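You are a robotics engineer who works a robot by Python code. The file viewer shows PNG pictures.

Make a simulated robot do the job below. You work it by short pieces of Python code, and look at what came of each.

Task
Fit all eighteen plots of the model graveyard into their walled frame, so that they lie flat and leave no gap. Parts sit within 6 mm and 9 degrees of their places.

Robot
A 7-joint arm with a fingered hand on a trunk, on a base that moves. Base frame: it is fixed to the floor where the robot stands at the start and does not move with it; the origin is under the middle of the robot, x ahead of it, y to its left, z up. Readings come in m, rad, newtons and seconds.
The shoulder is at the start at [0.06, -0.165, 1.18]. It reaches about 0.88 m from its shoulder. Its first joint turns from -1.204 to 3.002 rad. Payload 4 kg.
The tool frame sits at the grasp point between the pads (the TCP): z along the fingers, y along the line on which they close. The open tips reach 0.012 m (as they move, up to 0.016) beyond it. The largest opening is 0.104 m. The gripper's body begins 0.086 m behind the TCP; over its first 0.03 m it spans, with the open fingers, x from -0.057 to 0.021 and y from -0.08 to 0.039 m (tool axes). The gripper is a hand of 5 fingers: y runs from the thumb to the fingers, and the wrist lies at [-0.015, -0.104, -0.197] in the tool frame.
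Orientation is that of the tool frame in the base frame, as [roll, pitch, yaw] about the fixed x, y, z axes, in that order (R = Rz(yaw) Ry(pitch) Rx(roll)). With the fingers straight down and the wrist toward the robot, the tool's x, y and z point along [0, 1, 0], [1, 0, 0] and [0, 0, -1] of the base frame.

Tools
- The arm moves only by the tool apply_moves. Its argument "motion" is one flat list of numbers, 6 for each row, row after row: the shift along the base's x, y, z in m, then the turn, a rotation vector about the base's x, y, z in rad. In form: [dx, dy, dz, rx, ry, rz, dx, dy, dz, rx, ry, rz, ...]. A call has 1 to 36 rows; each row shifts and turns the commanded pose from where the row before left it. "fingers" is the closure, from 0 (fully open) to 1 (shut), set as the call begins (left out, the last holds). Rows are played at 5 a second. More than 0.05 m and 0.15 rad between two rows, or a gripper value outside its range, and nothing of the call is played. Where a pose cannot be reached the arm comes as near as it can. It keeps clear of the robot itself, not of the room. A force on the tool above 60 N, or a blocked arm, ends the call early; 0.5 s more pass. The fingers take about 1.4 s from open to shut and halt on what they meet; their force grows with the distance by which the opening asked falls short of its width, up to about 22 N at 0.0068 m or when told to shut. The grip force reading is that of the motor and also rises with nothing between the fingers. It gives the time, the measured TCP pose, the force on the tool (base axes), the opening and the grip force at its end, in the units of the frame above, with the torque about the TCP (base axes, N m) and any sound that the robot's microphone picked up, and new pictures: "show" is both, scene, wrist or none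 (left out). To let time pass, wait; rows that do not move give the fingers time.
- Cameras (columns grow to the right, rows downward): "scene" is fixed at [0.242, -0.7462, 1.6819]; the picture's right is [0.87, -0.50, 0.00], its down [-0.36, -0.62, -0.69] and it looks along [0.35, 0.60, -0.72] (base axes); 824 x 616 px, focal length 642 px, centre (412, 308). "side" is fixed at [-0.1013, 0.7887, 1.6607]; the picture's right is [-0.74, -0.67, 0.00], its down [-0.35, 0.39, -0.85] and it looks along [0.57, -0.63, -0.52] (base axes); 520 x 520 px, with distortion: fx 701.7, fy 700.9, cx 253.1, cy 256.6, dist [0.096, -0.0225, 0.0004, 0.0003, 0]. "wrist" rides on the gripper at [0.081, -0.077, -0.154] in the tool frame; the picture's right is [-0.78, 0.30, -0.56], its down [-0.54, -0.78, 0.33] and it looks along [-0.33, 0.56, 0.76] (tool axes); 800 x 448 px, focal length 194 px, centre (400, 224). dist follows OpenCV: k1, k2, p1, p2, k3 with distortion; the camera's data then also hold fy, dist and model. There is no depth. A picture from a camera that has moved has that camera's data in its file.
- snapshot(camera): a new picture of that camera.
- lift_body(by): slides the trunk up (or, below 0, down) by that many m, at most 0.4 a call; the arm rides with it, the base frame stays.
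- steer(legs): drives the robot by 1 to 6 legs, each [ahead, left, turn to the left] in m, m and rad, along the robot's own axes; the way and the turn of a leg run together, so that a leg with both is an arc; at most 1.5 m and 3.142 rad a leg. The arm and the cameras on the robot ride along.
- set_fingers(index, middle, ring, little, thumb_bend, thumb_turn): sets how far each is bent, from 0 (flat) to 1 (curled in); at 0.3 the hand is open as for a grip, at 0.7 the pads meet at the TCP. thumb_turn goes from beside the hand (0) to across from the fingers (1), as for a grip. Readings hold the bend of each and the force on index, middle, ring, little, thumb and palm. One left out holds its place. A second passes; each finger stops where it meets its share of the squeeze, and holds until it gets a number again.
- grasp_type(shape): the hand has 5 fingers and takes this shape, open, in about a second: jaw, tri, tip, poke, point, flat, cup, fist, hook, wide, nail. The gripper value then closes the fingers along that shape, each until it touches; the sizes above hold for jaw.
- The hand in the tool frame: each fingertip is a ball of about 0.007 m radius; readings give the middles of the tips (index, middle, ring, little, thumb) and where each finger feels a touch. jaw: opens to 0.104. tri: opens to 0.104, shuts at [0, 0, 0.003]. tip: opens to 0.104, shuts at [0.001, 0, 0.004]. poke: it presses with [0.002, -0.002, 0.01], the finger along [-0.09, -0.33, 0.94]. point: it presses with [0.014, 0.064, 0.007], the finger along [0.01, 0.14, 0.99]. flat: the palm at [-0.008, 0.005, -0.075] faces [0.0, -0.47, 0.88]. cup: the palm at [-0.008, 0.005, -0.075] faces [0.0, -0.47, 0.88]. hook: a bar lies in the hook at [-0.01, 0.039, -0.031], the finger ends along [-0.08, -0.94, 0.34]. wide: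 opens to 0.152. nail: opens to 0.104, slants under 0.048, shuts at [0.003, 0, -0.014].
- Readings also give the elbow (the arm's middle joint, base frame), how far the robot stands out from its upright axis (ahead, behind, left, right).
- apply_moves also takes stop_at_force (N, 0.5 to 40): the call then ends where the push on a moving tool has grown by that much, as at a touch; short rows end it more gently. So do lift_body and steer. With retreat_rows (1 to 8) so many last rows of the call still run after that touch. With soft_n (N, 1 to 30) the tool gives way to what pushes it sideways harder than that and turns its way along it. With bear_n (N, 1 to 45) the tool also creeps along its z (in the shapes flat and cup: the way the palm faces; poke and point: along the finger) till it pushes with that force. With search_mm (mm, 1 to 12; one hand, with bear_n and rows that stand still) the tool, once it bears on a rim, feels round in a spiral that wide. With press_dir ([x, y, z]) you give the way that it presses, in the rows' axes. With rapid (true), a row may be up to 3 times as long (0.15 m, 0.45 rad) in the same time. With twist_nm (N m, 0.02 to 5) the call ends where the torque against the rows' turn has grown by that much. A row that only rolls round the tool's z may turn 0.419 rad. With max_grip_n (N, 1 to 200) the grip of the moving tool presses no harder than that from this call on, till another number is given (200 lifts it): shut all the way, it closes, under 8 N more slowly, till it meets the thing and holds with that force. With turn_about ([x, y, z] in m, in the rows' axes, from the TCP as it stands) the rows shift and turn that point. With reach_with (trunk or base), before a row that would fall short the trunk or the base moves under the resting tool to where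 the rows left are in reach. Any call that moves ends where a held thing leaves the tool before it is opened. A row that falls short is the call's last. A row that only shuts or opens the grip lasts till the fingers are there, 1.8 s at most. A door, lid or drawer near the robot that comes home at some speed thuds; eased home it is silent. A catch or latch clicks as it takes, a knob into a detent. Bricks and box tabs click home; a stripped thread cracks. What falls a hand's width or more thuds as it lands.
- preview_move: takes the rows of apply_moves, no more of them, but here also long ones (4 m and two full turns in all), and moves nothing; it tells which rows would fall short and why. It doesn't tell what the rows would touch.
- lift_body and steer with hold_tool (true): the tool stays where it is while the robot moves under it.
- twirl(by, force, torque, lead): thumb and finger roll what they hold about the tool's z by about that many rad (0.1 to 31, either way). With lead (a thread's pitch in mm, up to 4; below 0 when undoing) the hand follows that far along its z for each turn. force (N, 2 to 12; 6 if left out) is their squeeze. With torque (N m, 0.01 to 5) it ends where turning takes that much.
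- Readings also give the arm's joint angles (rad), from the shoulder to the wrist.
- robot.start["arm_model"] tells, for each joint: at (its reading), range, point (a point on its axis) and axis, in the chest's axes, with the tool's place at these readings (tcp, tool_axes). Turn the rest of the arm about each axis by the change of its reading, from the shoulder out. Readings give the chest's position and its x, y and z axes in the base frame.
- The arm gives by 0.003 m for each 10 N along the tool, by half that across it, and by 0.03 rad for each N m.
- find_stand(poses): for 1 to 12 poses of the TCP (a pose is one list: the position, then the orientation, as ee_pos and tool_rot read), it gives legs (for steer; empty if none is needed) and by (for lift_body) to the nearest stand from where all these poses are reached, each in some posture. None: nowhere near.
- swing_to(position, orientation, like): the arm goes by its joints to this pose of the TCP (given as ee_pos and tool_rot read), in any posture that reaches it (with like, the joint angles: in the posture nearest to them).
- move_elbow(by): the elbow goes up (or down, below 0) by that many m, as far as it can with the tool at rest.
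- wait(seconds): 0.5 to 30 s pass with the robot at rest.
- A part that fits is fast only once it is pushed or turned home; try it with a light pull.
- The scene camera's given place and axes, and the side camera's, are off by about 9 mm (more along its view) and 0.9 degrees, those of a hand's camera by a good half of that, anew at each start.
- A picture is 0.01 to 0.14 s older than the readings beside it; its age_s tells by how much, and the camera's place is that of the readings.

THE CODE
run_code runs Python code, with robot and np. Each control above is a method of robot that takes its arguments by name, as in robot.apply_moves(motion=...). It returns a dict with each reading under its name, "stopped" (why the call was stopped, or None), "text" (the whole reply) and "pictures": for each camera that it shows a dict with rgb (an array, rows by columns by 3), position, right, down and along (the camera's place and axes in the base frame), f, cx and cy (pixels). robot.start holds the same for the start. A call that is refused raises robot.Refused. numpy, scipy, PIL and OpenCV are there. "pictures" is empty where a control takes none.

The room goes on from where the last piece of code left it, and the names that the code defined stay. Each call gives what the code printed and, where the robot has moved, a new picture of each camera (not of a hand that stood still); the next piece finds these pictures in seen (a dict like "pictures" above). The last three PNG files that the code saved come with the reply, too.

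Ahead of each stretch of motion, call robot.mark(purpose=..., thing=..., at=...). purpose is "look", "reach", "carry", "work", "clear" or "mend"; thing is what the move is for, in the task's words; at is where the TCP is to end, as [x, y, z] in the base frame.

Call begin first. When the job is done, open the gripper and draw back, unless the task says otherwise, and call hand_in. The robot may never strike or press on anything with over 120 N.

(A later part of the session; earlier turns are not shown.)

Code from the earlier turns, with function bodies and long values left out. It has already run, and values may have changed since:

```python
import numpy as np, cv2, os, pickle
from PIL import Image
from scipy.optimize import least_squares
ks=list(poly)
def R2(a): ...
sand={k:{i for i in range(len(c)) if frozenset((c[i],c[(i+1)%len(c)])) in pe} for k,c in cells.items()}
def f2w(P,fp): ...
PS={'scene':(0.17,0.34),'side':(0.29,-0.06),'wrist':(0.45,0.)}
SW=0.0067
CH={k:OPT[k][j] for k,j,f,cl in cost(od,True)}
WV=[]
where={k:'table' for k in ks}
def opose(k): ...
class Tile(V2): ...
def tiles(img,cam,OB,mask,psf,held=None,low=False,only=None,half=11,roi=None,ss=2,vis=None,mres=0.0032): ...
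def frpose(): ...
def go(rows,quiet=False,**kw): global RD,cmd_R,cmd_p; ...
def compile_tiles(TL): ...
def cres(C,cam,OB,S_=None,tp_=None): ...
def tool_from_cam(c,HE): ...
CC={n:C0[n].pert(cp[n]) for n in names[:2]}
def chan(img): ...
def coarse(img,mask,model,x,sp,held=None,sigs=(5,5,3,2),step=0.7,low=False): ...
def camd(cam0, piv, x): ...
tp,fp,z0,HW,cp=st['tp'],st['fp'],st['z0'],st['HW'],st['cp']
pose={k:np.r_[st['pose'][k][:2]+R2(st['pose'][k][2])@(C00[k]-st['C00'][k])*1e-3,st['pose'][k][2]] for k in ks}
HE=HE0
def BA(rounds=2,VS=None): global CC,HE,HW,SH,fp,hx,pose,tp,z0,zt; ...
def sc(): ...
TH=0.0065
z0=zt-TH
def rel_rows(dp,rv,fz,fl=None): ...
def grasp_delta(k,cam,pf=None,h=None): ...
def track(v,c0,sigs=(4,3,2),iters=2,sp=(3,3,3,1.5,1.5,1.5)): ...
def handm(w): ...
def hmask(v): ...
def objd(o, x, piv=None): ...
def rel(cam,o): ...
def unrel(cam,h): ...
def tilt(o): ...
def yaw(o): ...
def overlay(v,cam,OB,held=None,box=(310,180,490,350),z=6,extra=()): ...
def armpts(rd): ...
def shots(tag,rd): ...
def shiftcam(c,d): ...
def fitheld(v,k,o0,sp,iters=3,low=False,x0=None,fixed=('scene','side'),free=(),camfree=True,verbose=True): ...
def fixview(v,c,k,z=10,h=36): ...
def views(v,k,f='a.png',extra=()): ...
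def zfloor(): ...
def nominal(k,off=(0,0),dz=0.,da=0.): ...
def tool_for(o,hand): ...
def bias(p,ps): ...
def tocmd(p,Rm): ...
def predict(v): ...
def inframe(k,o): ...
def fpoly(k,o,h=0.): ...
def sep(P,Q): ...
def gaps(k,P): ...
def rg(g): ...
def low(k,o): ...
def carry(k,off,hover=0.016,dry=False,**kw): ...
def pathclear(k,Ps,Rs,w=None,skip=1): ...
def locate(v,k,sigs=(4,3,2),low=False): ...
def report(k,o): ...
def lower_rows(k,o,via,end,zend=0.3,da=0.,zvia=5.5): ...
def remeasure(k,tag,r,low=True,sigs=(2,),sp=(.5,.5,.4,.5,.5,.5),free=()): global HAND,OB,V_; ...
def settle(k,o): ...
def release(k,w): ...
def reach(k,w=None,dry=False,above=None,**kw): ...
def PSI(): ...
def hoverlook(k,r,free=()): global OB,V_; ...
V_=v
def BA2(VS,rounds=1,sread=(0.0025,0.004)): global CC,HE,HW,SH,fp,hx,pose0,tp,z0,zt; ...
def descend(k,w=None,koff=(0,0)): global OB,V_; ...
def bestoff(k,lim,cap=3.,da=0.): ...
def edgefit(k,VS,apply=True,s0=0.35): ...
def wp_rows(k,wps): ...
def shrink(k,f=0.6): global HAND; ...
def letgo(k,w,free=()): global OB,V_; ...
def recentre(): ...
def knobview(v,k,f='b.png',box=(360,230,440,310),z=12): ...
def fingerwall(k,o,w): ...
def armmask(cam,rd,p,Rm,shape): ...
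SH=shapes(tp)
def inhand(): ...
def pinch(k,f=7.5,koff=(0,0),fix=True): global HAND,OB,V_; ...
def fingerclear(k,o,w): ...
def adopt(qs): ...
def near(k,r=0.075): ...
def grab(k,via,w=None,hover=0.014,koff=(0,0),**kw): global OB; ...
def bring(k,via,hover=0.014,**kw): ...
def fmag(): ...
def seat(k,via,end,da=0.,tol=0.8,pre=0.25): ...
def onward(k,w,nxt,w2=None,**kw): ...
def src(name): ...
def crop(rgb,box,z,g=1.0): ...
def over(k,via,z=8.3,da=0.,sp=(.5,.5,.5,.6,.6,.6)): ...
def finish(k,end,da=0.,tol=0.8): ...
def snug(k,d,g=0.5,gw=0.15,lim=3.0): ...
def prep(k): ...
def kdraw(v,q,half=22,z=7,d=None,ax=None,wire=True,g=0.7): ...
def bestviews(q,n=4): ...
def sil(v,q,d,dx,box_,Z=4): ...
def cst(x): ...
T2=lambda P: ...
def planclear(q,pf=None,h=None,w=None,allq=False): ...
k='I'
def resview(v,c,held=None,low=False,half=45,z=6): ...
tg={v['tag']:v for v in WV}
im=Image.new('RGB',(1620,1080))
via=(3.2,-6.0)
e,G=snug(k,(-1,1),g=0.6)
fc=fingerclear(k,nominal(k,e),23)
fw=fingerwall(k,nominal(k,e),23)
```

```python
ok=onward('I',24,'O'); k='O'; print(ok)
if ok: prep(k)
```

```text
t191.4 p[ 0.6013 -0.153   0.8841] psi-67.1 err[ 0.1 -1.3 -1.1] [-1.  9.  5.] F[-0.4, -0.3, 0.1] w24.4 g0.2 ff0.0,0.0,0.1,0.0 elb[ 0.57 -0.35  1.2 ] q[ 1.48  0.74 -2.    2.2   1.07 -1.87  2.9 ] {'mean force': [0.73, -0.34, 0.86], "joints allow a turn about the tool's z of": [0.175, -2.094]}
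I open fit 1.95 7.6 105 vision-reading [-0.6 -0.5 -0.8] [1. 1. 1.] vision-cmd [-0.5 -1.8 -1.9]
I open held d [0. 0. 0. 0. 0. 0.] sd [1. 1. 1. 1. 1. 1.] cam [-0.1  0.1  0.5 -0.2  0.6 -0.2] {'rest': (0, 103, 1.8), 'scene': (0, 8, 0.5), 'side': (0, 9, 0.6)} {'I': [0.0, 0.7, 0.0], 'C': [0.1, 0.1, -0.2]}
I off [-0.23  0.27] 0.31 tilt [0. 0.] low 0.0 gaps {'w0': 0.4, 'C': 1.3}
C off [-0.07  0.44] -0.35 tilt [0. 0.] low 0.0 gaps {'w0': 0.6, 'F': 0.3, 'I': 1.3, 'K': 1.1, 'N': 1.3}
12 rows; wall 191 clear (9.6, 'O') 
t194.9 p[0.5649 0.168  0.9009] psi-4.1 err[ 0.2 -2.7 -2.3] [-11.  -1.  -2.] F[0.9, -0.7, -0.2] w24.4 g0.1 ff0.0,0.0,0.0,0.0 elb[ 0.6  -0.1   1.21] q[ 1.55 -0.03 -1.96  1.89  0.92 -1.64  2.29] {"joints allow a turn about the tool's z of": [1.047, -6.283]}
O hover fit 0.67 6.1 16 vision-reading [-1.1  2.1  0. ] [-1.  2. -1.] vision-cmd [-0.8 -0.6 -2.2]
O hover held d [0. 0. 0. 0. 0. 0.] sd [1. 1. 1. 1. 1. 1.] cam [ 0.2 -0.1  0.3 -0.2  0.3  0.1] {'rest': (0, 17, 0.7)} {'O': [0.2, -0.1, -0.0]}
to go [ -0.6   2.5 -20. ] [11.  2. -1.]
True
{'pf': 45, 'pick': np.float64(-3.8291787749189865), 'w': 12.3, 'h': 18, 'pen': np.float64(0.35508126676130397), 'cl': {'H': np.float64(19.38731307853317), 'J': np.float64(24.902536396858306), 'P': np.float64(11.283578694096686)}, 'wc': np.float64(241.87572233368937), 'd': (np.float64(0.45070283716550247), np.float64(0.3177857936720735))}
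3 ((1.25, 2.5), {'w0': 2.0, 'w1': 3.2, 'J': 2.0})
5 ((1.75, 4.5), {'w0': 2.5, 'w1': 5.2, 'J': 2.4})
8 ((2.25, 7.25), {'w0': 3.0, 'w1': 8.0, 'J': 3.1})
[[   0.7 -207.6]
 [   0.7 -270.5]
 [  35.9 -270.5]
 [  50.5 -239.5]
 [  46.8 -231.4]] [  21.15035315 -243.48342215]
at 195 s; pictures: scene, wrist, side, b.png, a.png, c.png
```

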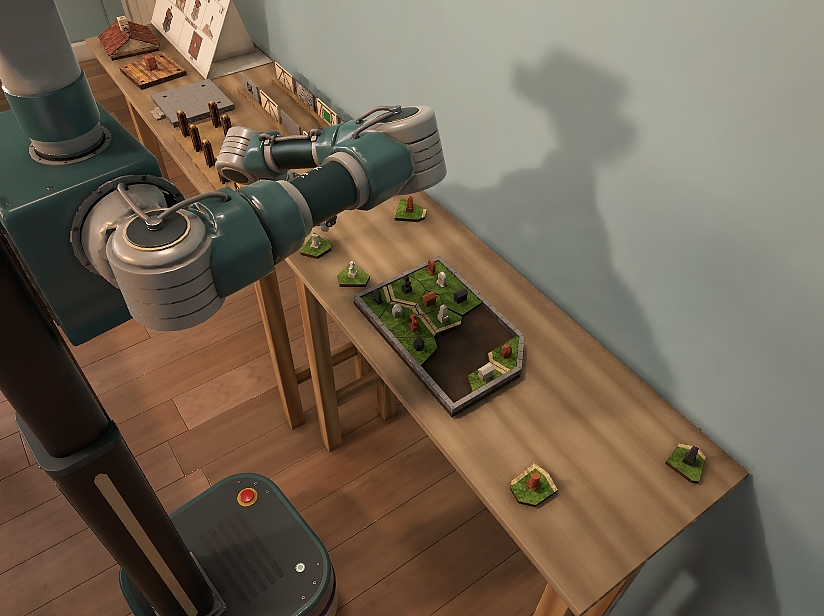

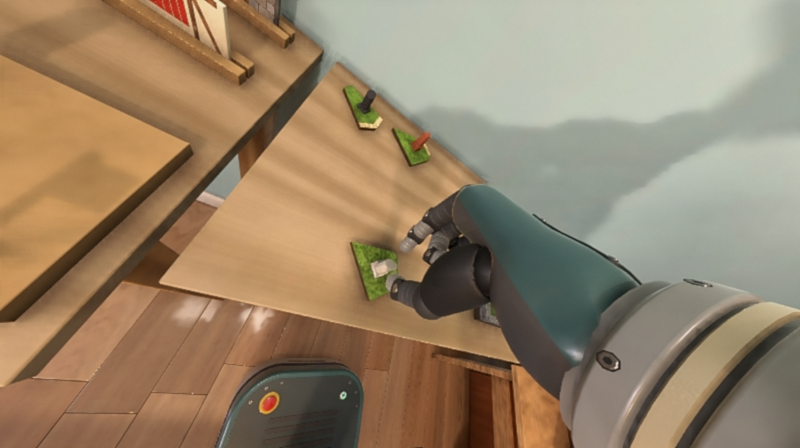

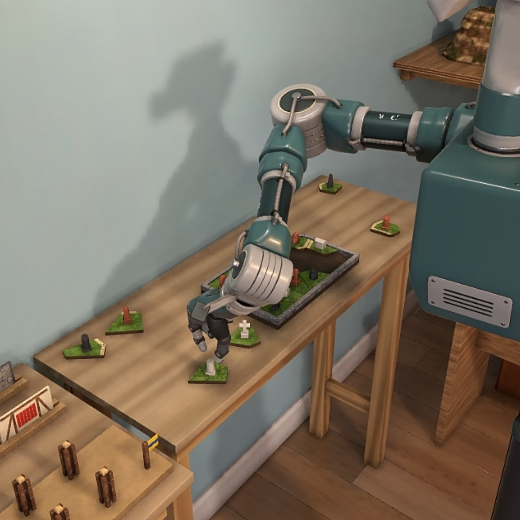

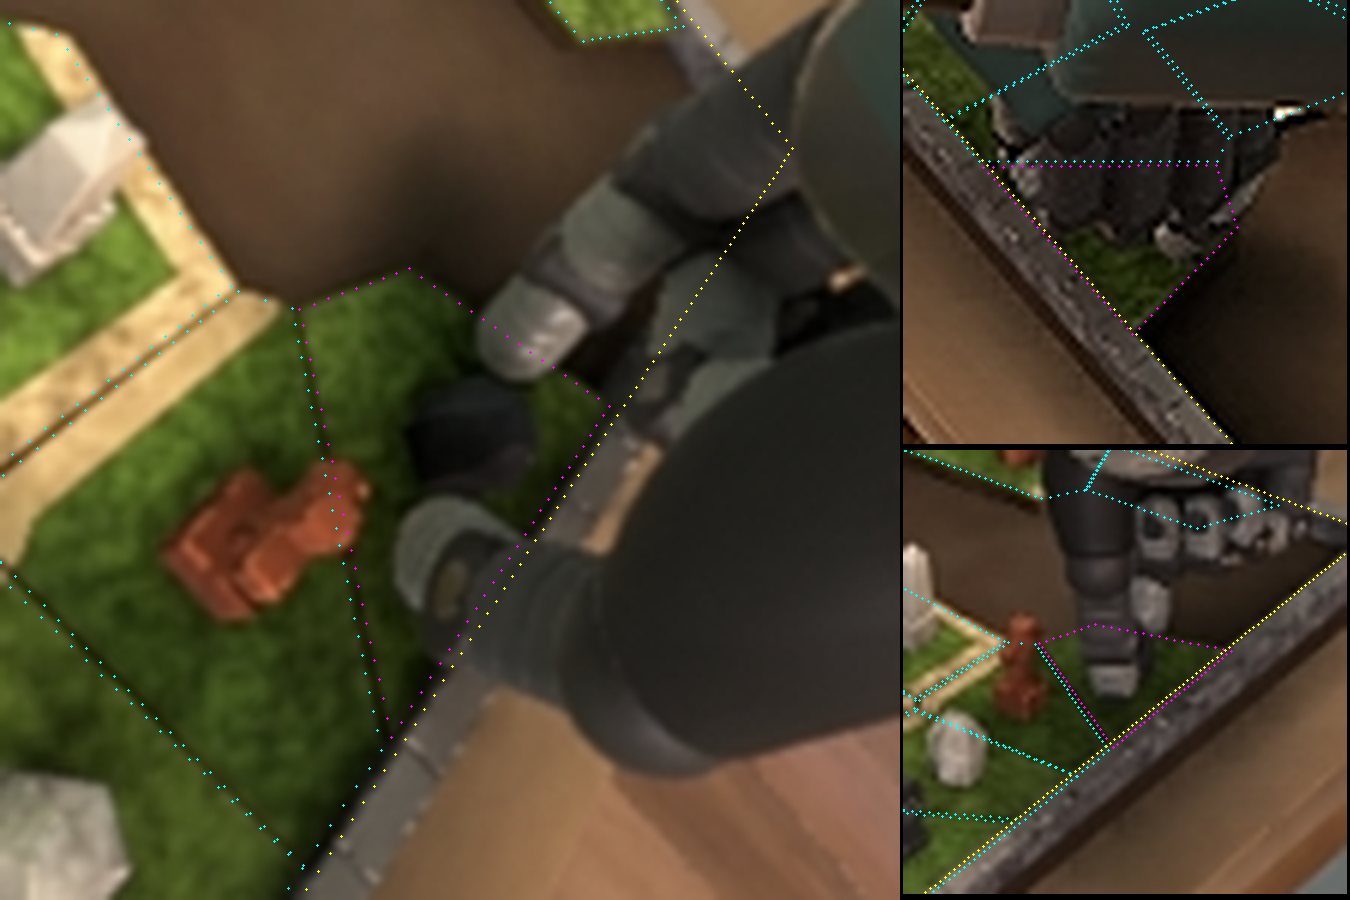

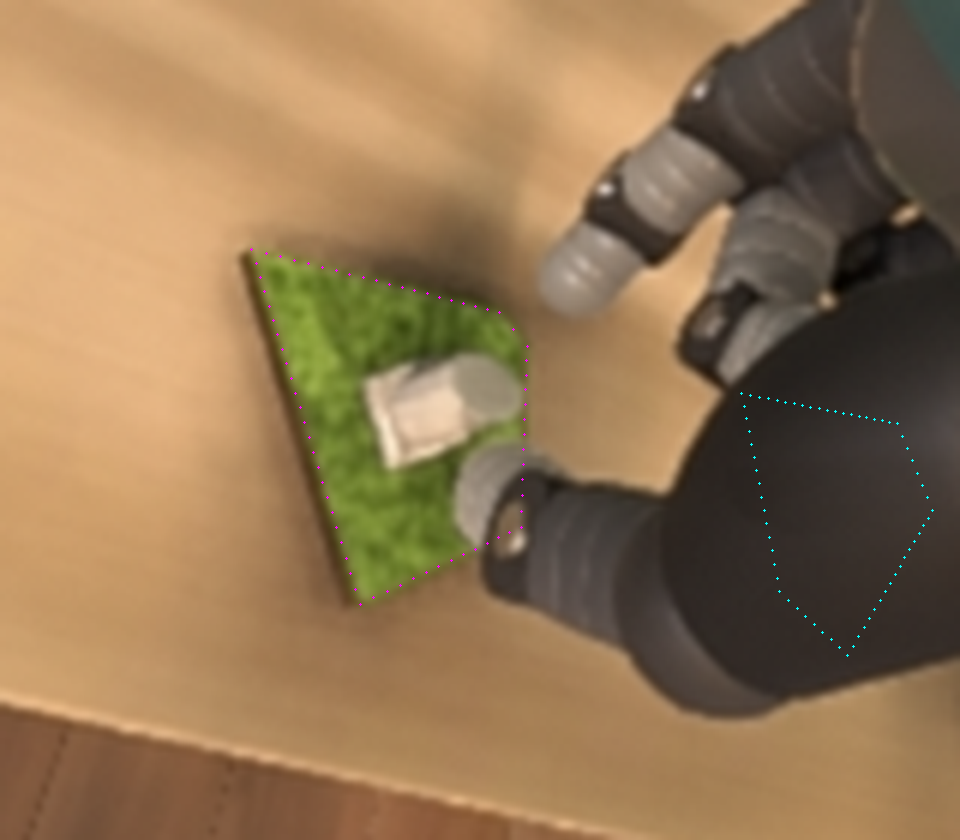

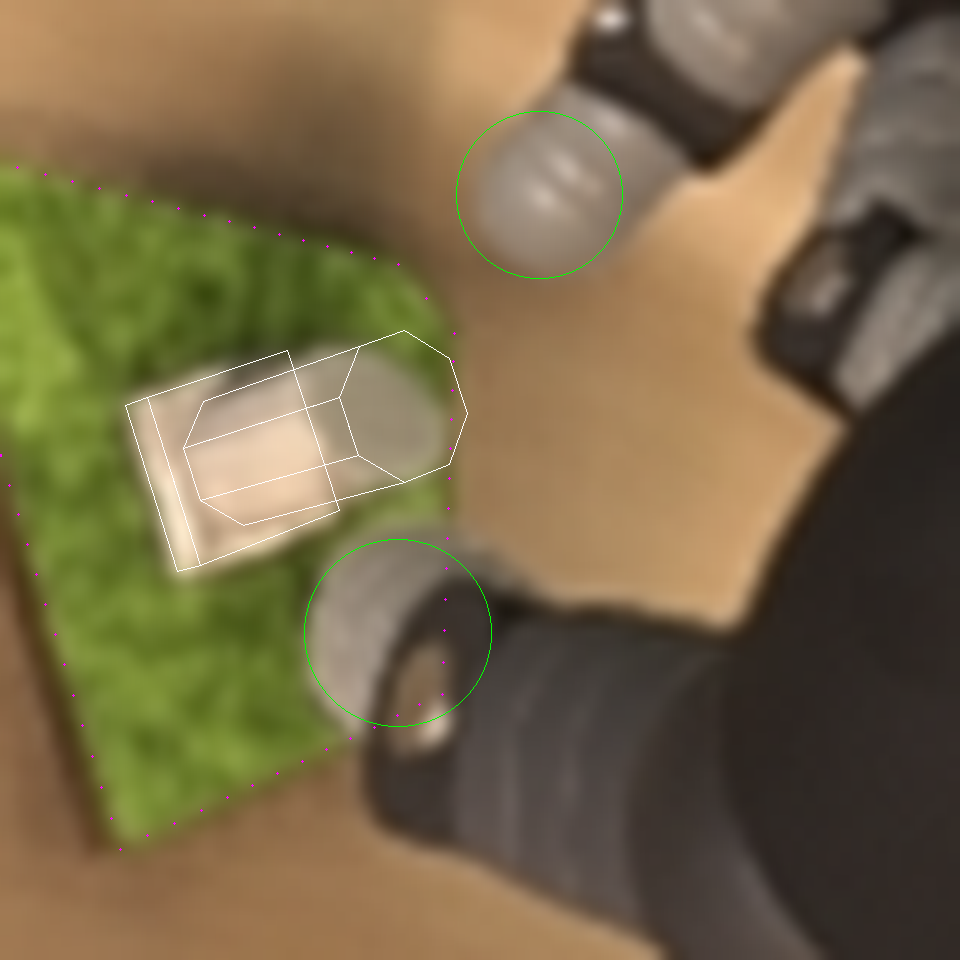

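```python
print(src('compile_tiles')[1],src('cres')[1],src('camd')[1],src('objd')[1])
def refit(wv,fv,qs,rounds=3,sp=0.6,apply=True):
    """wv: [(view, held plot or None, plots to leave out)], fv: [(view, camera, plots to leave out)]"""
    O0={q:opose(q) for q in qs}; n=3*len(qs); x=np.zeros(n+6*len(wv)+2*len(fv)); piv=[tool_from_cam(v['cam'],HE)[0] for v,_,_ in wv]; c0=[v['cam'] for v,_,_ in wv]
    pri=np.r_[[sp]*n,[1.]*(6*len(wv)),[.3]*(2*len(fv))]
    def ob(x,v,held,out):
        B={q:o for q,o in v['OB'].items()}
        for i,q in enumerate(qs):
            if q!=held and q not in out: B[q]=objd(O0[q],np.r_[x[3*i:3*i+2],0,0,0,x[3*i+2]])
        return B
    cw=lambda x,j:camd(c0[j],piv[j],x[n+6*j:n+6*j+6]); m0=n+6*len(wv); cf=lambda x,j:shiftcam(CC[fv[j][1]],x[m0+2*j:m0+2*j+2])
    cen=f2w(np.array([85.,-135]),fp)
    for it in range(rounds):
        Cs=[]
        for j,(v,held,out) in enumerate(wv):
            TL=[f for f in tiles(v['rgb'],cw(x,j),ob(x,v,held,out),hmask(v),PS['wrist'],held=held,low='over' not in v['tag'],half=7,mres=0.0016,roi=(cen,0.19)) if held not in f['own'] and not set(out)&set(f['own'])]
            Cs.append(compile_tiles(TL))
        Cf=[]
        for j,(v,c,out) in enumerate(fv):
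            p,Rm=tool_from_cam(v['cam'],HE); TL=[f for f in tiles(v['fix'][c],cf(x,j),ob(x,v,None,out),armmask(CC[c],v['rd'],p,Rm,v['fix'][c].shape[:2]),PS[c],half=6,roi=(cen,0.19),ss=3) if not set(out)&set(f['own'])]
            Cf.append(compile_tiles(TL))
        def Rr(x,det=False):
            r=[cres(C,cw(x,j),dict(ob(x,*wv[j]),fr=frpose())) for j,C in enumerate(Cs)]+[0.7*cres(C,cf(x,j),dict(ob(x,fv[j][0],None,fv[j][2]),fr=frpose())) for j,C in enumerate(Cf)]
            return r if det else np.concatenate(r+[x/pri])
        r0=[round(float(np.sqrt(np.mean(r**2))),2) for r in Rr(x,True)]
        o=least_squares(Rr,x,loss='soft_l1',f_scale=1.5,max_nfev=8); x=o.x; print(r0,'->',[round(float(np.sqrt(np.mean(r**2))),2) for r in Rr(x,True)])
    new={q:objd(O0[q],np.r_[x[3*i:3*i+2],0,0,0,x[3*i+2]]) for i,q in enumerate(qs)}
    for q in qs: print(q,inframe(q,O0[q]),'->',inframe(q,new[q]))
    if apply:
        for q in qs: pose[q]=np.r_[new[q][1][:2],yaw(new[q])]
        for j,(v,held,out) in enumerate(wv):
            B=ob(x,v,held,out)
            if held: B[held]=unrel(cw(x,j),rel(v['cam'],v['OB'][held]))
            v['cam']=cw(x,j); v['OB']=B
    return new
import time; t0_=time.time()
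tg={v['tag']:v for v in WV}; placed=[q for q in ks if where[q]=='frame']
new=refit([(tg['N open'],None,['I']),(tg['I over'],'I',[]),(tg['I open'],None,[]),(tg['K hover'],None,['K','G','N','I'])],[(tg['I hover'],'scene',['I']),(tg['I hover'],'side',['I']),(tg['O hover'],'scene',[])],placed,rounds=3)
print(time.time()-t0_)
for q in placed: report(q,opose(q))
```

```text
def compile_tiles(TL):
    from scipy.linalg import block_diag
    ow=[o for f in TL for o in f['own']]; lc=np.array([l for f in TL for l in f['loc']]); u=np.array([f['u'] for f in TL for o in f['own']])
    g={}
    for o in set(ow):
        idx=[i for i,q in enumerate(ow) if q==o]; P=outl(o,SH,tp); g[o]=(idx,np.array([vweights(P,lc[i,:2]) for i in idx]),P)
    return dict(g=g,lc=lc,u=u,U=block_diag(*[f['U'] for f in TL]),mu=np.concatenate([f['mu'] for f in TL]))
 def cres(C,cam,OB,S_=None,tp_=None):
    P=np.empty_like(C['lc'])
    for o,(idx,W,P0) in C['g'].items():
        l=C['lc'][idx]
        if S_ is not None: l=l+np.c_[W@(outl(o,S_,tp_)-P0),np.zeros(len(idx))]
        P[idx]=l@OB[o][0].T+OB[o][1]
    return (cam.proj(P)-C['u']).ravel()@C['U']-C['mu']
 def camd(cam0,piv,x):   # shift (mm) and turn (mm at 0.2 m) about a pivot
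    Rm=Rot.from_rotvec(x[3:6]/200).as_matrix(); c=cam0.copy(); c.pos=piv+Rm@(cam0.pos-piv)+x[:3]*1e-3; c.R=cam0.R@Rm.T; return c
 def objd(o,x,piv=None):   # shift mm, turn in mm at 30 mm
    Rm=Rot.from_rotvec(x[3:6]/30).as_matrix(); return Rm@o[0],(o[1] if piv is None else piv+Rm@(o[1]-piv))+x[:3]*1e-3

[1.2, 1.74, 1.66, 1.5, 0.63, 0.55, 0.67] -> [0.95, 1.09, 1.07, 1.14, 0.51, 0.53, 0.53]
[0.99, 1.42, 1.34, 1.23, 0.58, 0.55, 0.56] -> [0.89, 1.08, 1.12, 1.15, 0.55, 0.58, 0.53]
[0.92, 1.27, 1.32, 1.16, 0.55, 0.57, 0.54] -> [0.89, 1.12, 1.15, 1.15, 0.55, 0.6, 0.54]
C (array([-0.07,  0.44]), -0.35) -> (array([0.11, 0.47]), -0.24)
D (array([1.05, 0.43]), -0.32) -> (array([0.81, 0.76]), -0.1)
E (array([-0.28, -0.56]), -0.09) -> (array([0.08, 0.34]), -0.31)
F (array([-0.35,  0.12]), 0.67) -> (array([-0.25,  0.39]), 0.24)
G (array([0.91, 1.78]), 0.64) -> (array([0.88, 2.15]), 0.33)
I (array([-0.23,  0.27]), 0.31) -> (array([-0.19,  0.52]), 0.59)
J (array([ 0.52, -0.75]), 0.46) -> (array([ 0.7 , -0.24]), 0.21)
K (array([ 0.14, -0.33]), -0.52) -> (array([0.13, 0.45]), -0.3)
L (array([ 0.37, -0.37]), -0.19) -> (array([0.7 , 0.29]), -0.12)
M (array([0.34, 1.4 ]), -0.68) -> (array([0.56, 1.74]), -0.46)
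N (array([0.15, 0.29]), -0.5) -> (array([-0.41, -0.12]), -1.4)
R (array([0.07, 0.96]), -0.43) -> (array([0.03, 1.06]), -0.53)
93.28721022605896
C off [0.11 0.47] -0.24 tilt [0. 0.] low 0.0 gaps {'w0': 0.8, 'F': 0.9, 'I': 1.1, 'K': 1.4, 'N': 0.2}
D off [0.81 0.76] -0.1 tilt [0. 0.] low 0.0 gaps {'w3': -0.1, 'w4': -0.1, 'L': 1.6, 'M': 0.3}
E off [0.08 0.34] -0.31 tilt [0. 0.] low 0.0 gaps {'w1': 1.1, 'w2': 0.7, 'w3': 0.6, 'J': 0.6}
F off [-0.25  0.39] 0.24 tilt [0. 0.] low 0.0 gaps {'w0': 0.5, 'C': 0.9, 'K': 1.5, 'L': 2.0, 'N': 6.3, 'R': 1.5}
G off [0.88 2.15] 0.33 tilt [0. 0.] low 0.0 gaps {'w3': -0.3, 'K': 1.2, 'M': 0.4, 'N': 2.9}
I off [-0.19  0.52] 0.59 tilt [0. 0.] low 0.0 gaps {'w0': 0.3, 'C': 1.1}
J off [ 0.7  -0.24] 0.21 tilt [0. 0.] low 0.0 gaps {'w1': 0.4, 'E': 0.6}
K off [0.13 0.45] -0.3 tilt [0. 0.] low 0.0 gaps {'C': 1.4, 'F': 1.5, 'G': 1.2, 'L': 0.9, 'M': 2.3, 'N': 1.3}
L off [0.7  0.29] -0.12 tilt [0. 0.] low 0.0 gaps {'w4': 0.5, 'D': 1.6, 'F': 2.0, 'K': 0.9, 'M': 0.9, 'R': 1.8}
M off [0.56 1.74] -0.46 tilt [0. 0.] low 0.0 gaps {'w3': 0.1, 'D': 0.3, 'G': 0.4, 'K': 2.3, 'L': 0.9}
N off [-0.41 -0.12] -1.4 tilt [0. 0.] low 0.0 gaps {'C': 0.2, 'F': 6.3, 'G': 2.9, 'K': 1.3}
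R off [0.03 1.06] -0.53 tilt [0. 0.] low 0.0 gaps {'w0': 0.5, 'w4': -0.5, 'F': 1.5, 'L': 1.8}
at 195 s; pictures: none, as the robot has not moved
```

```python
o=grab('O',(2.4,7.5))
```

```text
t196.1 p[0.5646 0.1724 0.8818] psi-4.0 err[ 0.5 -0.7 -1.4] [-9.  2.  2.] F[-0.1, 0.5, 0.1] w24.4 g0.0 ff0.1,0.0,0.1,0.0 elb[ 0.6  -0.1   1.18] q[ 1.45 -0.02 -1.95  1.86  0.82 -1.65  2.26] {"joints allow a turn about the tool's z of": [1.047, -1.92]}
O down fit 0.56 6.3 14 vision-reading [-1.   1.4 -0.3] [-0.  4. -3.] vision-cmd [-0.5  0.7 -1.6]
left to go, tool axes [-1.3 -0.1  0.3] [-4. -3. -1.]
O edges [0.07 0.08 0.   0.   0.11] pose [-0.02  0.16 -0.04]
t197.7 p[0.5645 0.1718 0.8817] psi-4.1 err[ 0.6 -0.2 -1.2] [-5.  5.  2.] F[-0.3, 0.2, 0.2] w9.0 g7.1 ff6.6,0.0,0.0,6.6 elb[ 0.6  -0.11  1.18] q[ 1.45 -0.01 -1.95  1.86  0.82 -1.65  2.26] {'mean force': [0.22, 0.22, 0.17], 'touch': [[0.0019, 0.005, 0.0043], None, None, None, [0.0008, -0.0082, 0.0032]], "joints allow a turn about the tool's z of": [1.047, -1.92]}
O shut fit 0.48 6.3 9 vision-reading [-0.9  0.7 -0.3] [-0.  4. -2.] vision-cmd [-0.3  0.5 -1.4]
O shut held d [-1.95  0.21  0.07 -0.08 -0.04  4.37] sd [0.38 0.43 0.41 0.49 0.43 0.25] cam [ 0.1 -0.1 -0.2  0.  -0.1  0.1] {'held': (9, 9, 0.5), 'rest': (0, 9, 0.5), 'scene': (0, 2, 0.1), 'side': (6, 10, 0.4)} {}
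tilt [-0.1  0.2] lowest corner over table 0.58 in hand [ 0.5 -2.2 20.4] [0.0022, 0.0077, 0.0041] [0.0006, -0.0131, 0.0027]
15 rows; wall 204 clear (16.7, 'J') 
t201.4 p[ 0.614  -0.2372  0.9043] psi41.6 err[ 0.8 -0.8 -2. ] [-3. -1.  5.] F[-0.4, -0.6, -0.2] w9.8 g7.8 ff6.1,0.0,0.1,6.0 elb[ 0.34 -0.53  1.22] q[ 1.74  1.63 -2.2   2.24  1.11 -0.6   0.23] {'touch': [[0.0023, 0.004, 0.0042], None, None, None, [0.0007, -0.0075, 0.0018]], "joints allow a turn about the tool's z of": [2.443, -3.491]}
O over fit 0.98 7.1 50 vision-reading [ 0.1  1.  -1.3] [-1.  2.  1.] vision-cmd [ 0.9  0.2 -3.3]
O over held d [-1.69  0.6   1.49 -0.89 -0.18 -2.19] sd [0.34 0.21 0.63 0.51 0.5  0.25] cam [-0.4  0.1  0.3 -0.3 -0.2 -0.3] {'held': (9, 9, 1.3), 'rest': (0, 50, 1.1), 'scene': (1, 8, 0.4), 'side': (4, 11, 0.6)} {'J': [-0.1, 0.0, -0.1]}
O off [1.73 8.6 ] -3.85 tilt [-0.1  2. ] low 10.84 gaps {'w0': 0.6, 'J': 3.4}
[ 1.8 -2.8 19.2] {'J': (array([ 0.57, -0.22]), 0.09)}
at 201 s; pictures: scene, wrist, side, c.png, a.png, b.png
```

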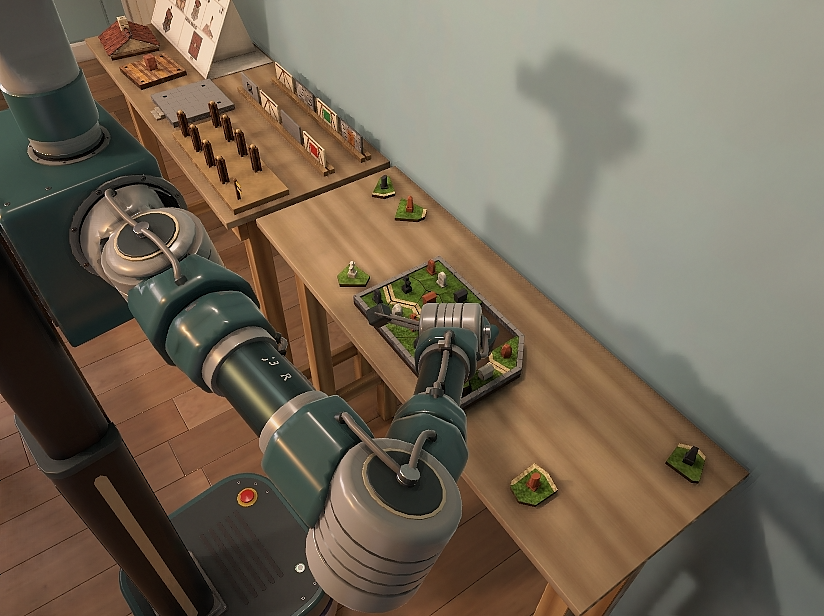

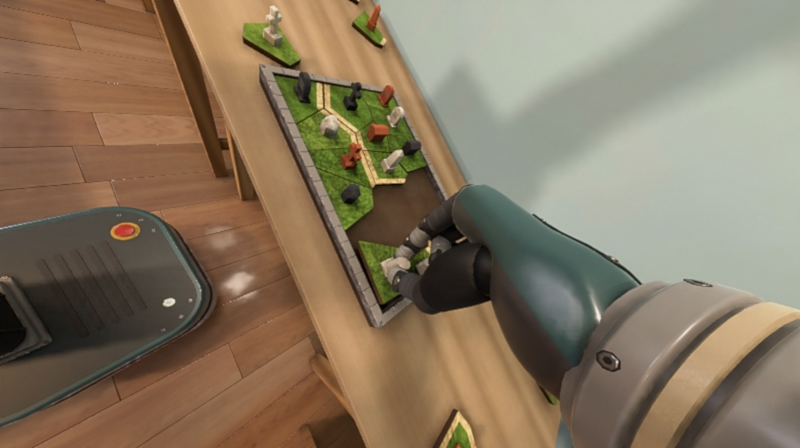

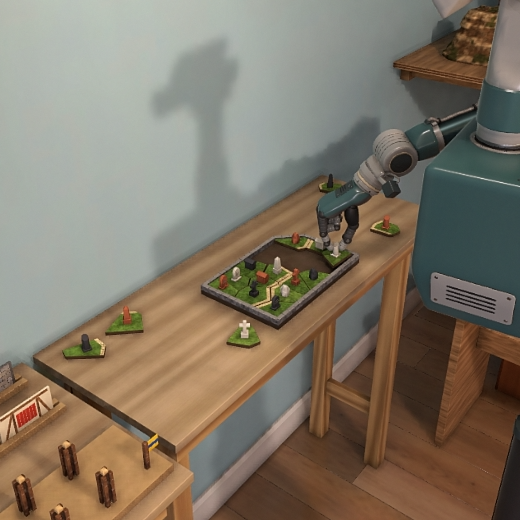

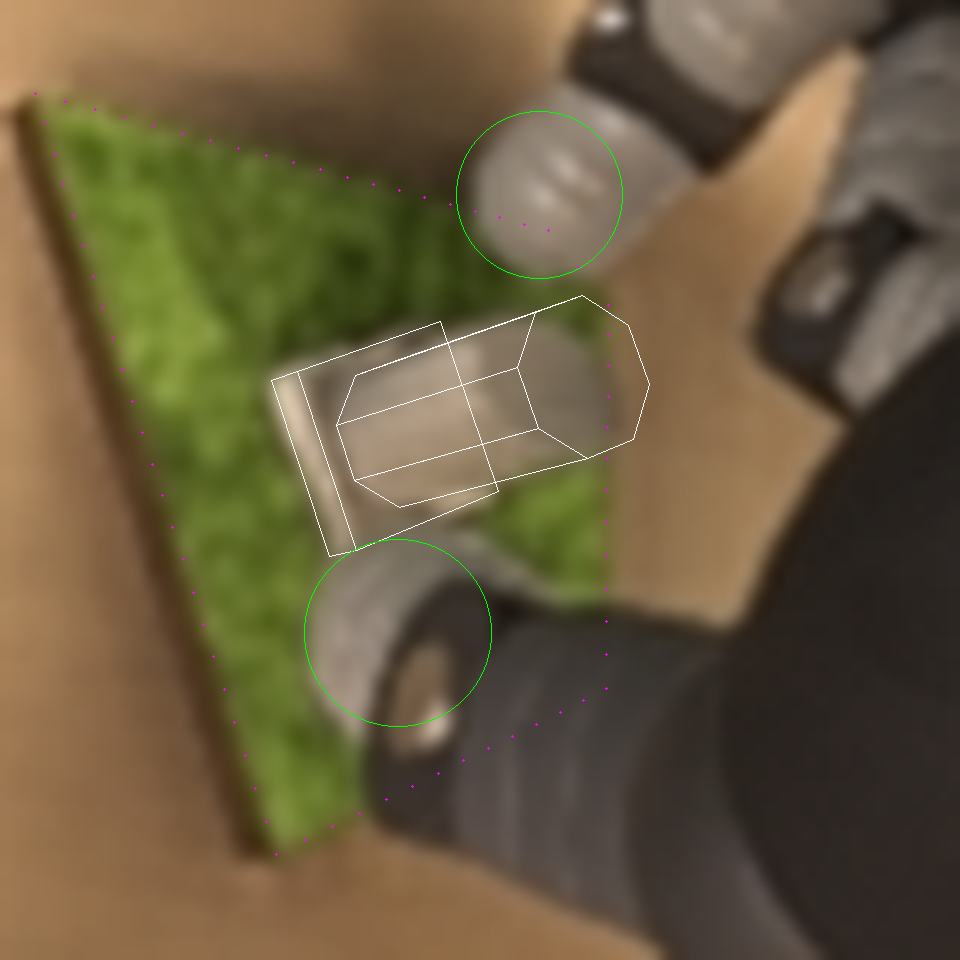

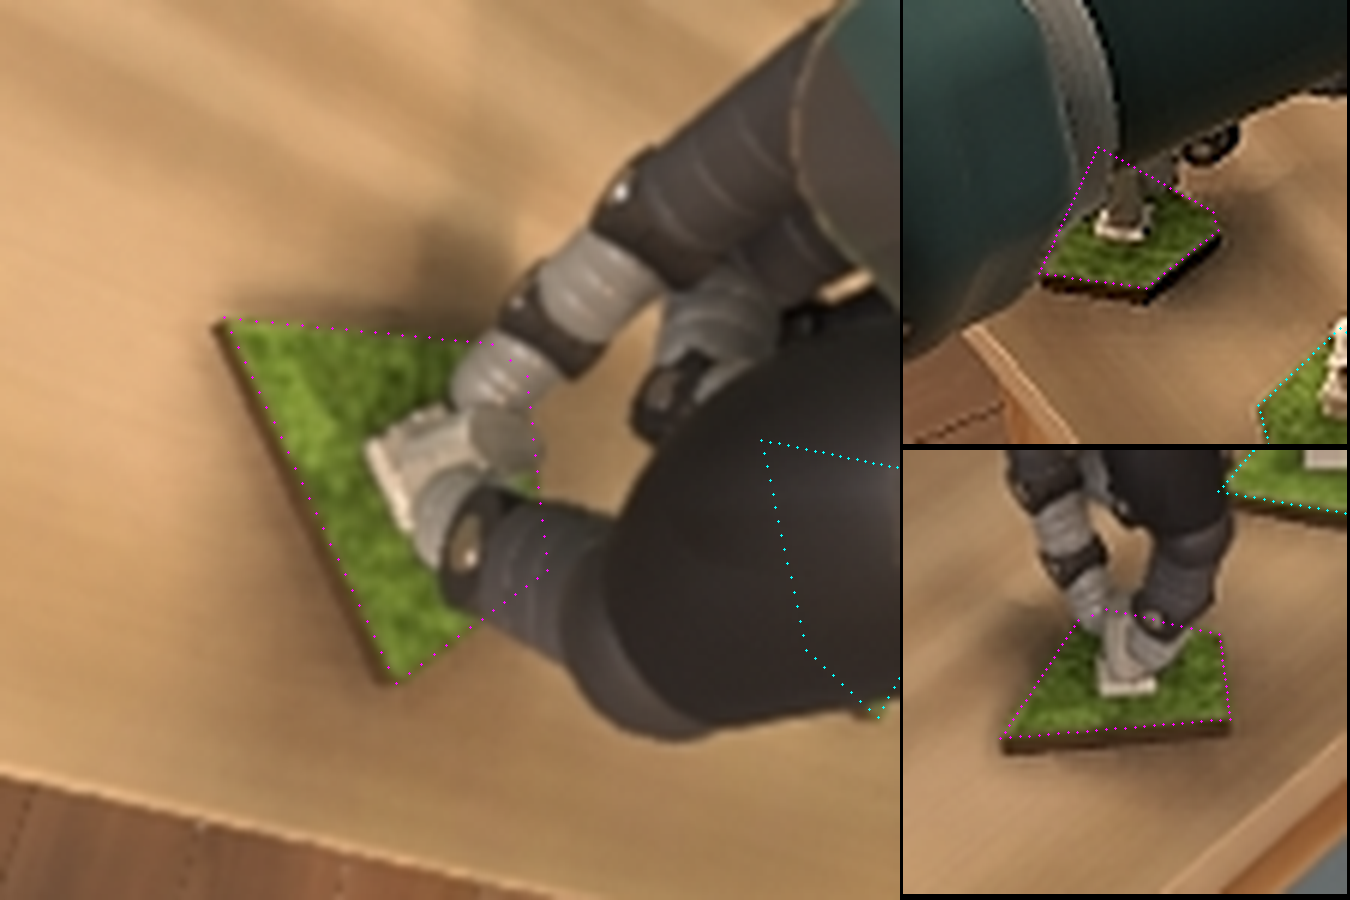

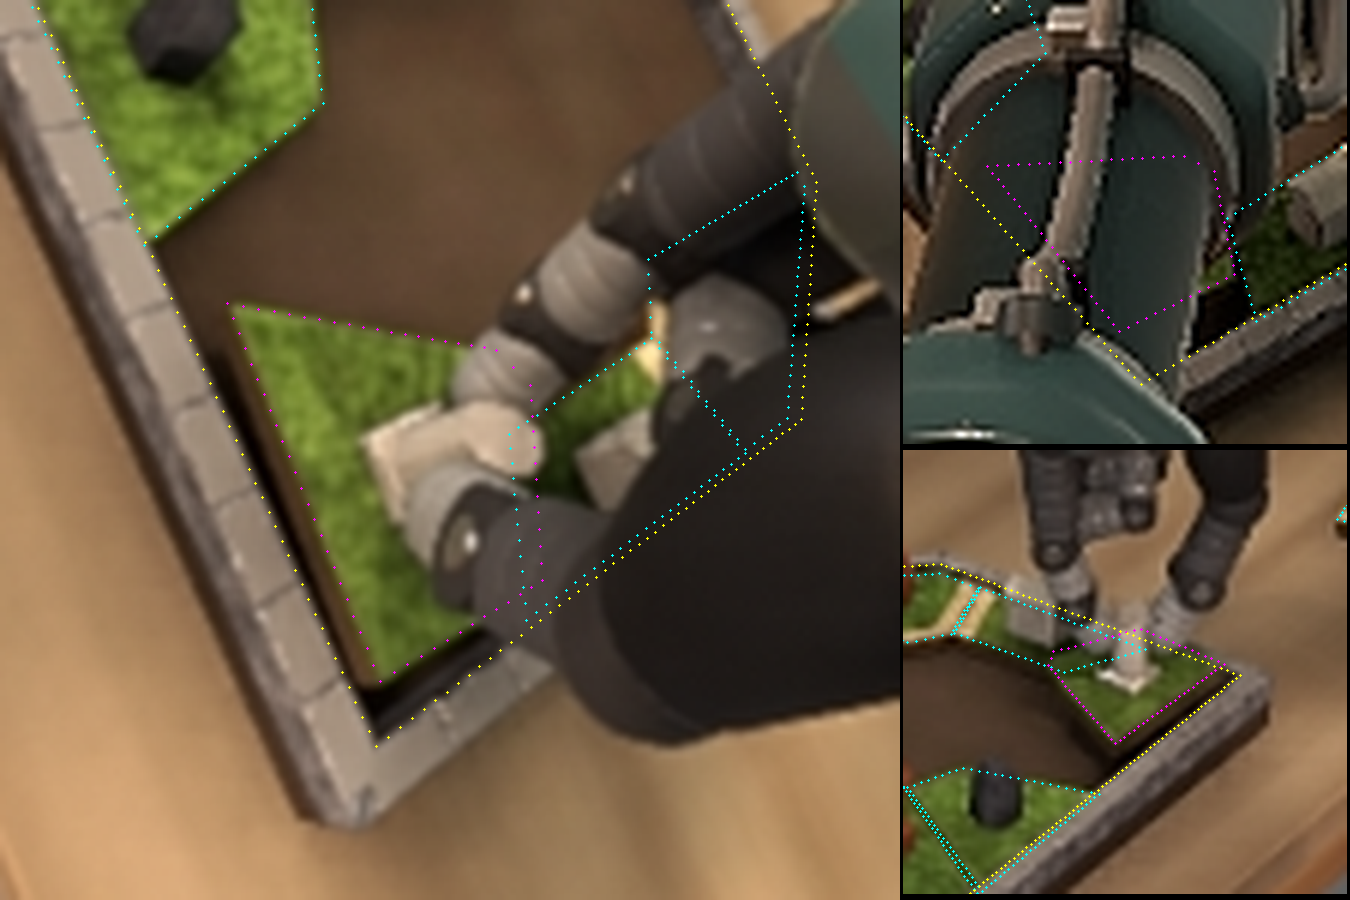

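```python
via=(2.6,8.0); e,G=snug(k,(-1,-1),g=0.6); print(rg(gaps(k,SH[k]+np.array(via))),e,G)
fc=fingerclear(k,nominal(k,e),20); fw=fingerwall(k,nominal(k,e),20); print(fc,fw)
if min(fc.values())>2 and fw>0.5: print(seat(k,via,e,pre=0.35))
```

```text
{'w0': 3.3, 'J': 2.9} [-0.5 -0.5] {'w0': 0.2, 'w1': 0.2, 'J': 2.1}
{'J': 24.0} 9.9
gaps via {'w0': 3.3, 'J': 2.9} end {'w0': 0.2, 'w1': 0.2, 'J': 2.1} fingers {'J': 24.4} 10.7
t203.2 p[ 0.6127 -0.244   0.8941] psi45.0 err[ 0.1 -1.1 -1.5] [-2. -3. -3.] F[0.1, -0.3, -0.2] w9.7 g6.8 ff6.4,0.1,0.1,6.2 elb[ 0.33 -0.53  1.22] q[ 1.71  1.65 -2.2   2.19  1.29 -0.53  0.  ] {'touch': [[0.0008, 0.0039, 0.0053], None, None, None, [0.0, -0.0075, 0.0021]], "joints allow a turn about the tool's z of": [0.0, -3.316]}
O low fit 1.0 7.2 46 vision-reading [ 0.1 -0.1 -0.4] [3. 5. 2.] vision-cmd [ 0.2 -1.2 -1.9]
O low held d [ 0.54 -0.52  0.12 -0.67  0.    0.85] sd [0.21 0.15 0.32 0.35 0.38 0.18] cam [-0.1  0.   0.3 -0.2  0.1 -0.1] {'held': (9, 9, 0.5), 'rest': (0, 42, 1.1), 'scene': (0, 4, 0.5), 'side': (4, 8, 0.5)} {'J': [-0.1, 0.1, -0.2]}
O off [0.72 0.57] 1.32 tilt [0.1 0.9] low 2.1 gaps {'w0': 0.6, 'w1': 0.7, 'J': 1.1}
t204.0 p[ 0.6114 -0.2444  0.8924] psi44.1 err[-0.1 -0.1 -0.6] [-1. -3.  4.] F[-0.3, -0.2, 0.4] w9.8 g7.8 ff6.1,0.0,0.0,6.3 elb[ 0.33 -0.53  1.22] q[ 1.71  1.66 -2.21  2.19  1.26 -0.51  0.03] {'touch': [[0.0018, 0.0041, 0.0039], None, None, None, [-0.0001, -0.0081, 0.0018]], "joints allow a turn about the tool's z of": [0.0, 0.0]}
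O set fit 1.02 7.1 47 vision-reading [ 0.3 -0.2 -0.2] [1. 2. 0.] vision-cmd [ 0.3 -0.3 -0.8]
O set held d [ 0.06  0.09 -0.08 -0.21  0.19 -0.19] sd [0.32 0.18 0.25 0.34 0.34 0.2 ] cam [ 0.   0.   0.1 -0.1  0.1 -0. ] {'held': (9, 9, 0.5), 'rest': (0, 42, 1.1), 'scene': (0, 4, 0.6), 'side': (5, 9, 0.5)} {'J': [0.0, 0.3, -0.2]}
O off [-0.15  0.42] -0.04 tilt [0.2 0.4] low 0.58 gaps {'w0': 0.5, 'w1': 1.0, 'J': 1.9}
False
at 204 s; pictures: scene, wrist, side, a.png
```

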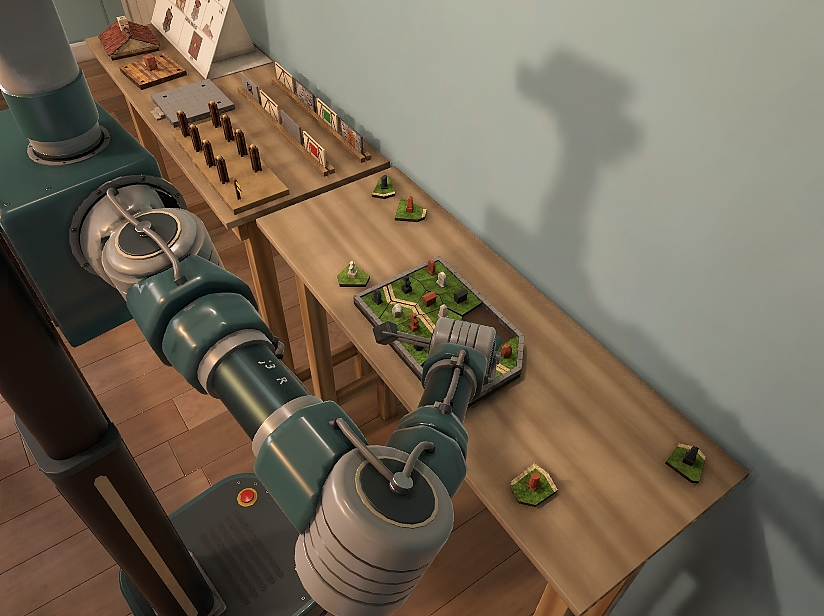

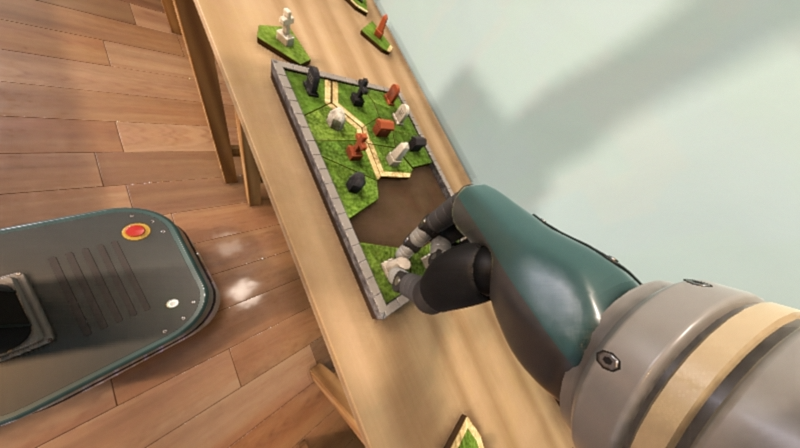

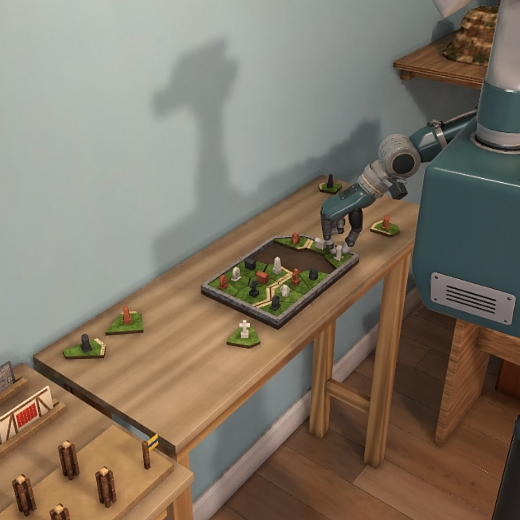

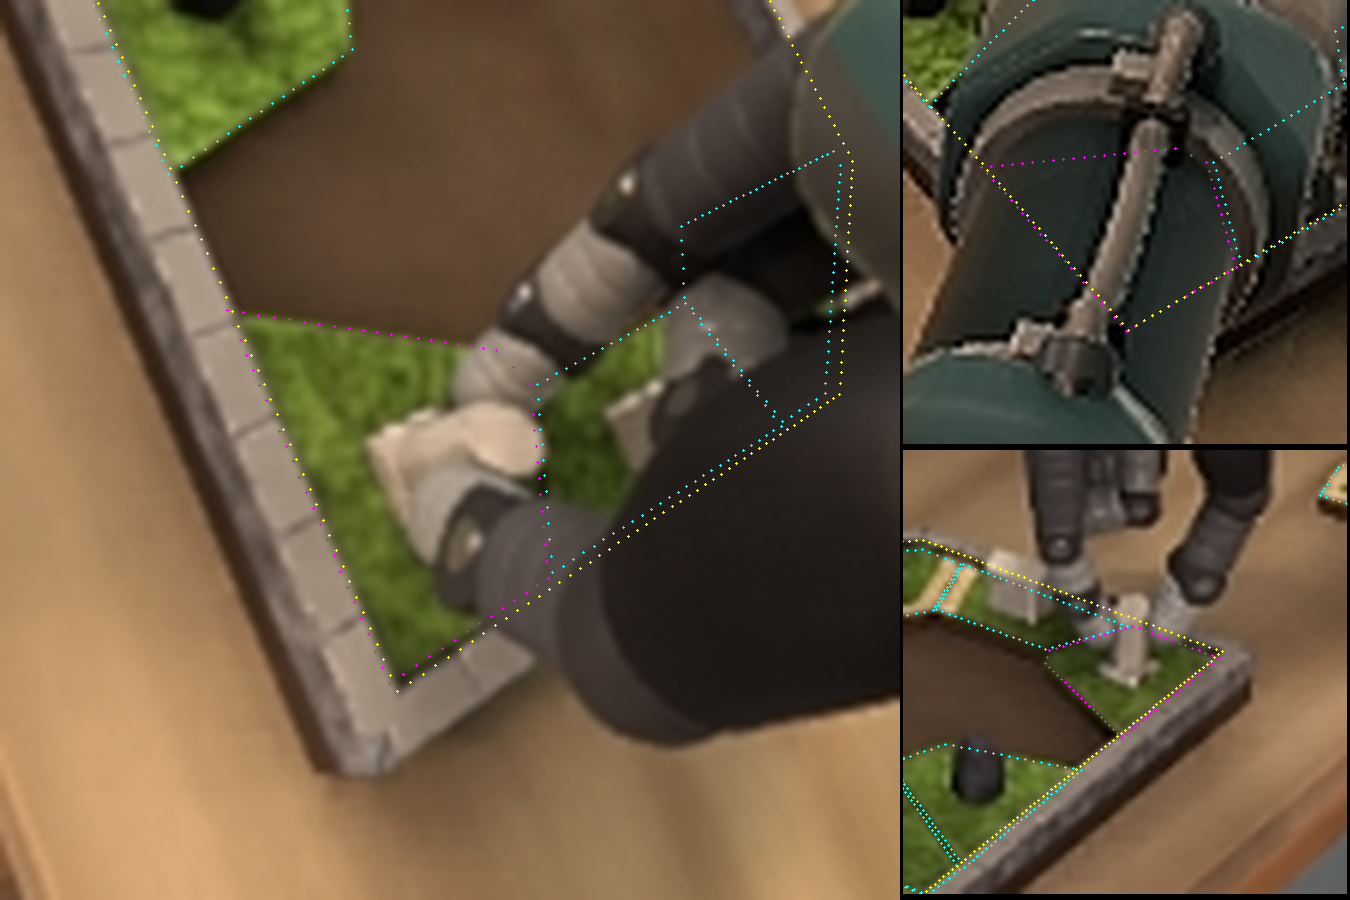

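```python
def nudge(k,end,z=0.,da=0.):
    nr=near(k); shrink(k,0.5); r=go(wp_rows(k,[(end,z,da)])); o=remeasure(k,'set2',r,sigs=None,sp=(.4,.4,.3,.4,.4,.5),free=nr); adopt(nr); return o
o=nudge('O',(-0.4,-0.4))
if low(k,o)<1.0 and np.abs(inframe(k,o)[0]).max()<1.0 and abs(inframe(k,o)[1])<1.5:
    ok=onward('O',21,'P'); k='P'; print(ok)
    if ok: prep(k)
else: views(V_,k)
```

```text
t204.3 p[ 0.6112 -0.2445  0.8922] psi44.1 err[-0.1  0.7 -0.1] [-4. -1.  3.] F[0.0, 0.1, 0.6] w9.8 g7.6 ff6.2,0.0,0.0,6.1 elb[ 0.33 -0.53  1.22] q[ 1.71  1.66 -2.21  2.19  1.26 -0.51  0.03] {'touch': [[0.0024, 0.0038, 0.0038], None, None, None, [0.0004, -0.0083, 0.0022]], "joints allow a turn about the tool's z of": [0.0, 0.0]}
O set2 fit 1.06 7.3 47 vision-reading [ 0.4 -0.1 -0. ] [1. 2. 0.] vision-cmd [ 0.3  0.6 -0.1]
O set2 held d [ 0.19  0.09 -0.02 -0.17  0.16  0.01] sd [0.34 0.18 0.24 0.33 0.33 0.2 ] cam [ 0.1  0.1  0.  -0.1  0.1  0. ] {'held': (9, 9, 0.5), 'rest': (0, 43, 1.1), 'scene': (0, 4, 0.6), 'side': (5, 9, 0.5)} {'J': [0.0, 0.2, -0.2]}
O off [-0.13  0.49] -0.02 tilt [0.3 0.5] low 0.37 gaps {'w0': 0.5, 'w1': 1.1, 'J': 1.7}
t206.0 p[ 0.6112 -0.2462  0.8922] psi44.1 err[-0.1 -1.  -0.1] [-4. -1.  3.] F[0.0, -0.8, 0.2] w22.4 g0.0 ff0.0,0.0,0.0,0.0 elb[ 0.33 -0.53  1.22] q[ 1.71  1.66 -2.21  2.19  1.26 -0.51  0.03] {'mean force': [0.11, 0.09, 0.32], "joints allow a turn about the tool's z of": [0.0, 0.0]}
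O open fit 1.03 7.3 53 vision-reading [ 0.   0.9 -0.4] [2. 3. 1.] vision-cmd [-0.  -0.1 -0.4]
O open held d [0. 0. 0. 0. 0. 0.] sd [1. 1. 1. 1. 1. 1.] cam [-0.   0.4 -0.  -0.1  0.1 -0.1] {'rest': (0, 48, 1.1), 'scene': (0, 4, 0.6), 'side': (0, 8, 0.5)} {'O': [0.1, -0.2, 0.1], 'J': [-0.0, 0.1, -0.1]}
O off [-0.1   0.25] 0.12 tilt [0. 0.] low 0.0 gaps {'w0': 0.5, 'w1': 0.9, 'J': 1.2}
J off [0.52 0.45] -0.98 tilt [0. 0.] low 0.0 gaps {'w1': 0.6, 'E': 0.7, 'O': 1.2}
15 rows; wall 132 clear (8.3, 'O') 
t209.5 p[0.5887 0.0601 0.9091] psi132.8 err[ 0.4 -1.6 -2.1] [ 9. -3. -2.] F[-0.2, 0.3, -0.4] w22.8 g0.0 ff0.1,0.1,0.1,0.0 elb[ 0.59 -0.3   1.21] q[ 1.51  0.58 -1.87  1.76  2.09 -0.92 -1.23] {"joints allow a turn about the tool's z of": [0.524, -2.443]}
P hover fit 1.59 6.9 57 vision-reading [-0.   2.2  0.1] [1. 4. 1.] vision-cmd [ 0.3  0.6 -2. ]
P hover held d [0. 0. 0. 0. 0. 0.] sd [1. 1. 1. 1. 1. 1.] cam [ 0.2 -0.1  0.3  0.4  0.6 -0. ] {'rest': (0, 57, 1.5)} {'P': [0.3, 0.4, -0.0]}
to go [ -1.    1.7 -20.8] [-16.   0.  -1.]
True
{'pf': 0, 'pick': np.float64(132.59548834627503), 'w': 6.2, 'h': 25.5, 'pen': np.float64(3.816208138033269), 'cl': {'C': np.float64(73.87153631597106), 'H': np.float64(16.327383054620984), 'I': np.float64(33.21022812987581), 'J': np.float64(42.24858130715362), 'O': np.float64(27.522456607569367), 'Q': np.float64(28.515635001872596)}, 'wc': np.float64(130.6459925089188), 'd': (np.float64(0.46341959005845), np.float64(0.2606368062668898))}
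3 ((3.0, 0.0), {'w0': 3.7, 'I': 2.5, 'O': 2.3})
5 ((4.75, 0.0), {'w0': 5.5, 'I': 3.0, 'O': 3.1})
8 ((4.75, 0.0), {'w0': 5.5, 'I': 3.0, 'O': 3.1})
[[   0.7 -184.2]
 [   0.7 -206.2]
 [  46.8 -230. ]
 [  58.1 -189.7]
 [  46.1 -170.1]] [  30.7937151  -197.80826878]
at 209 s; pictures: scene, wrist, side, b.png, a.png, c.png
```

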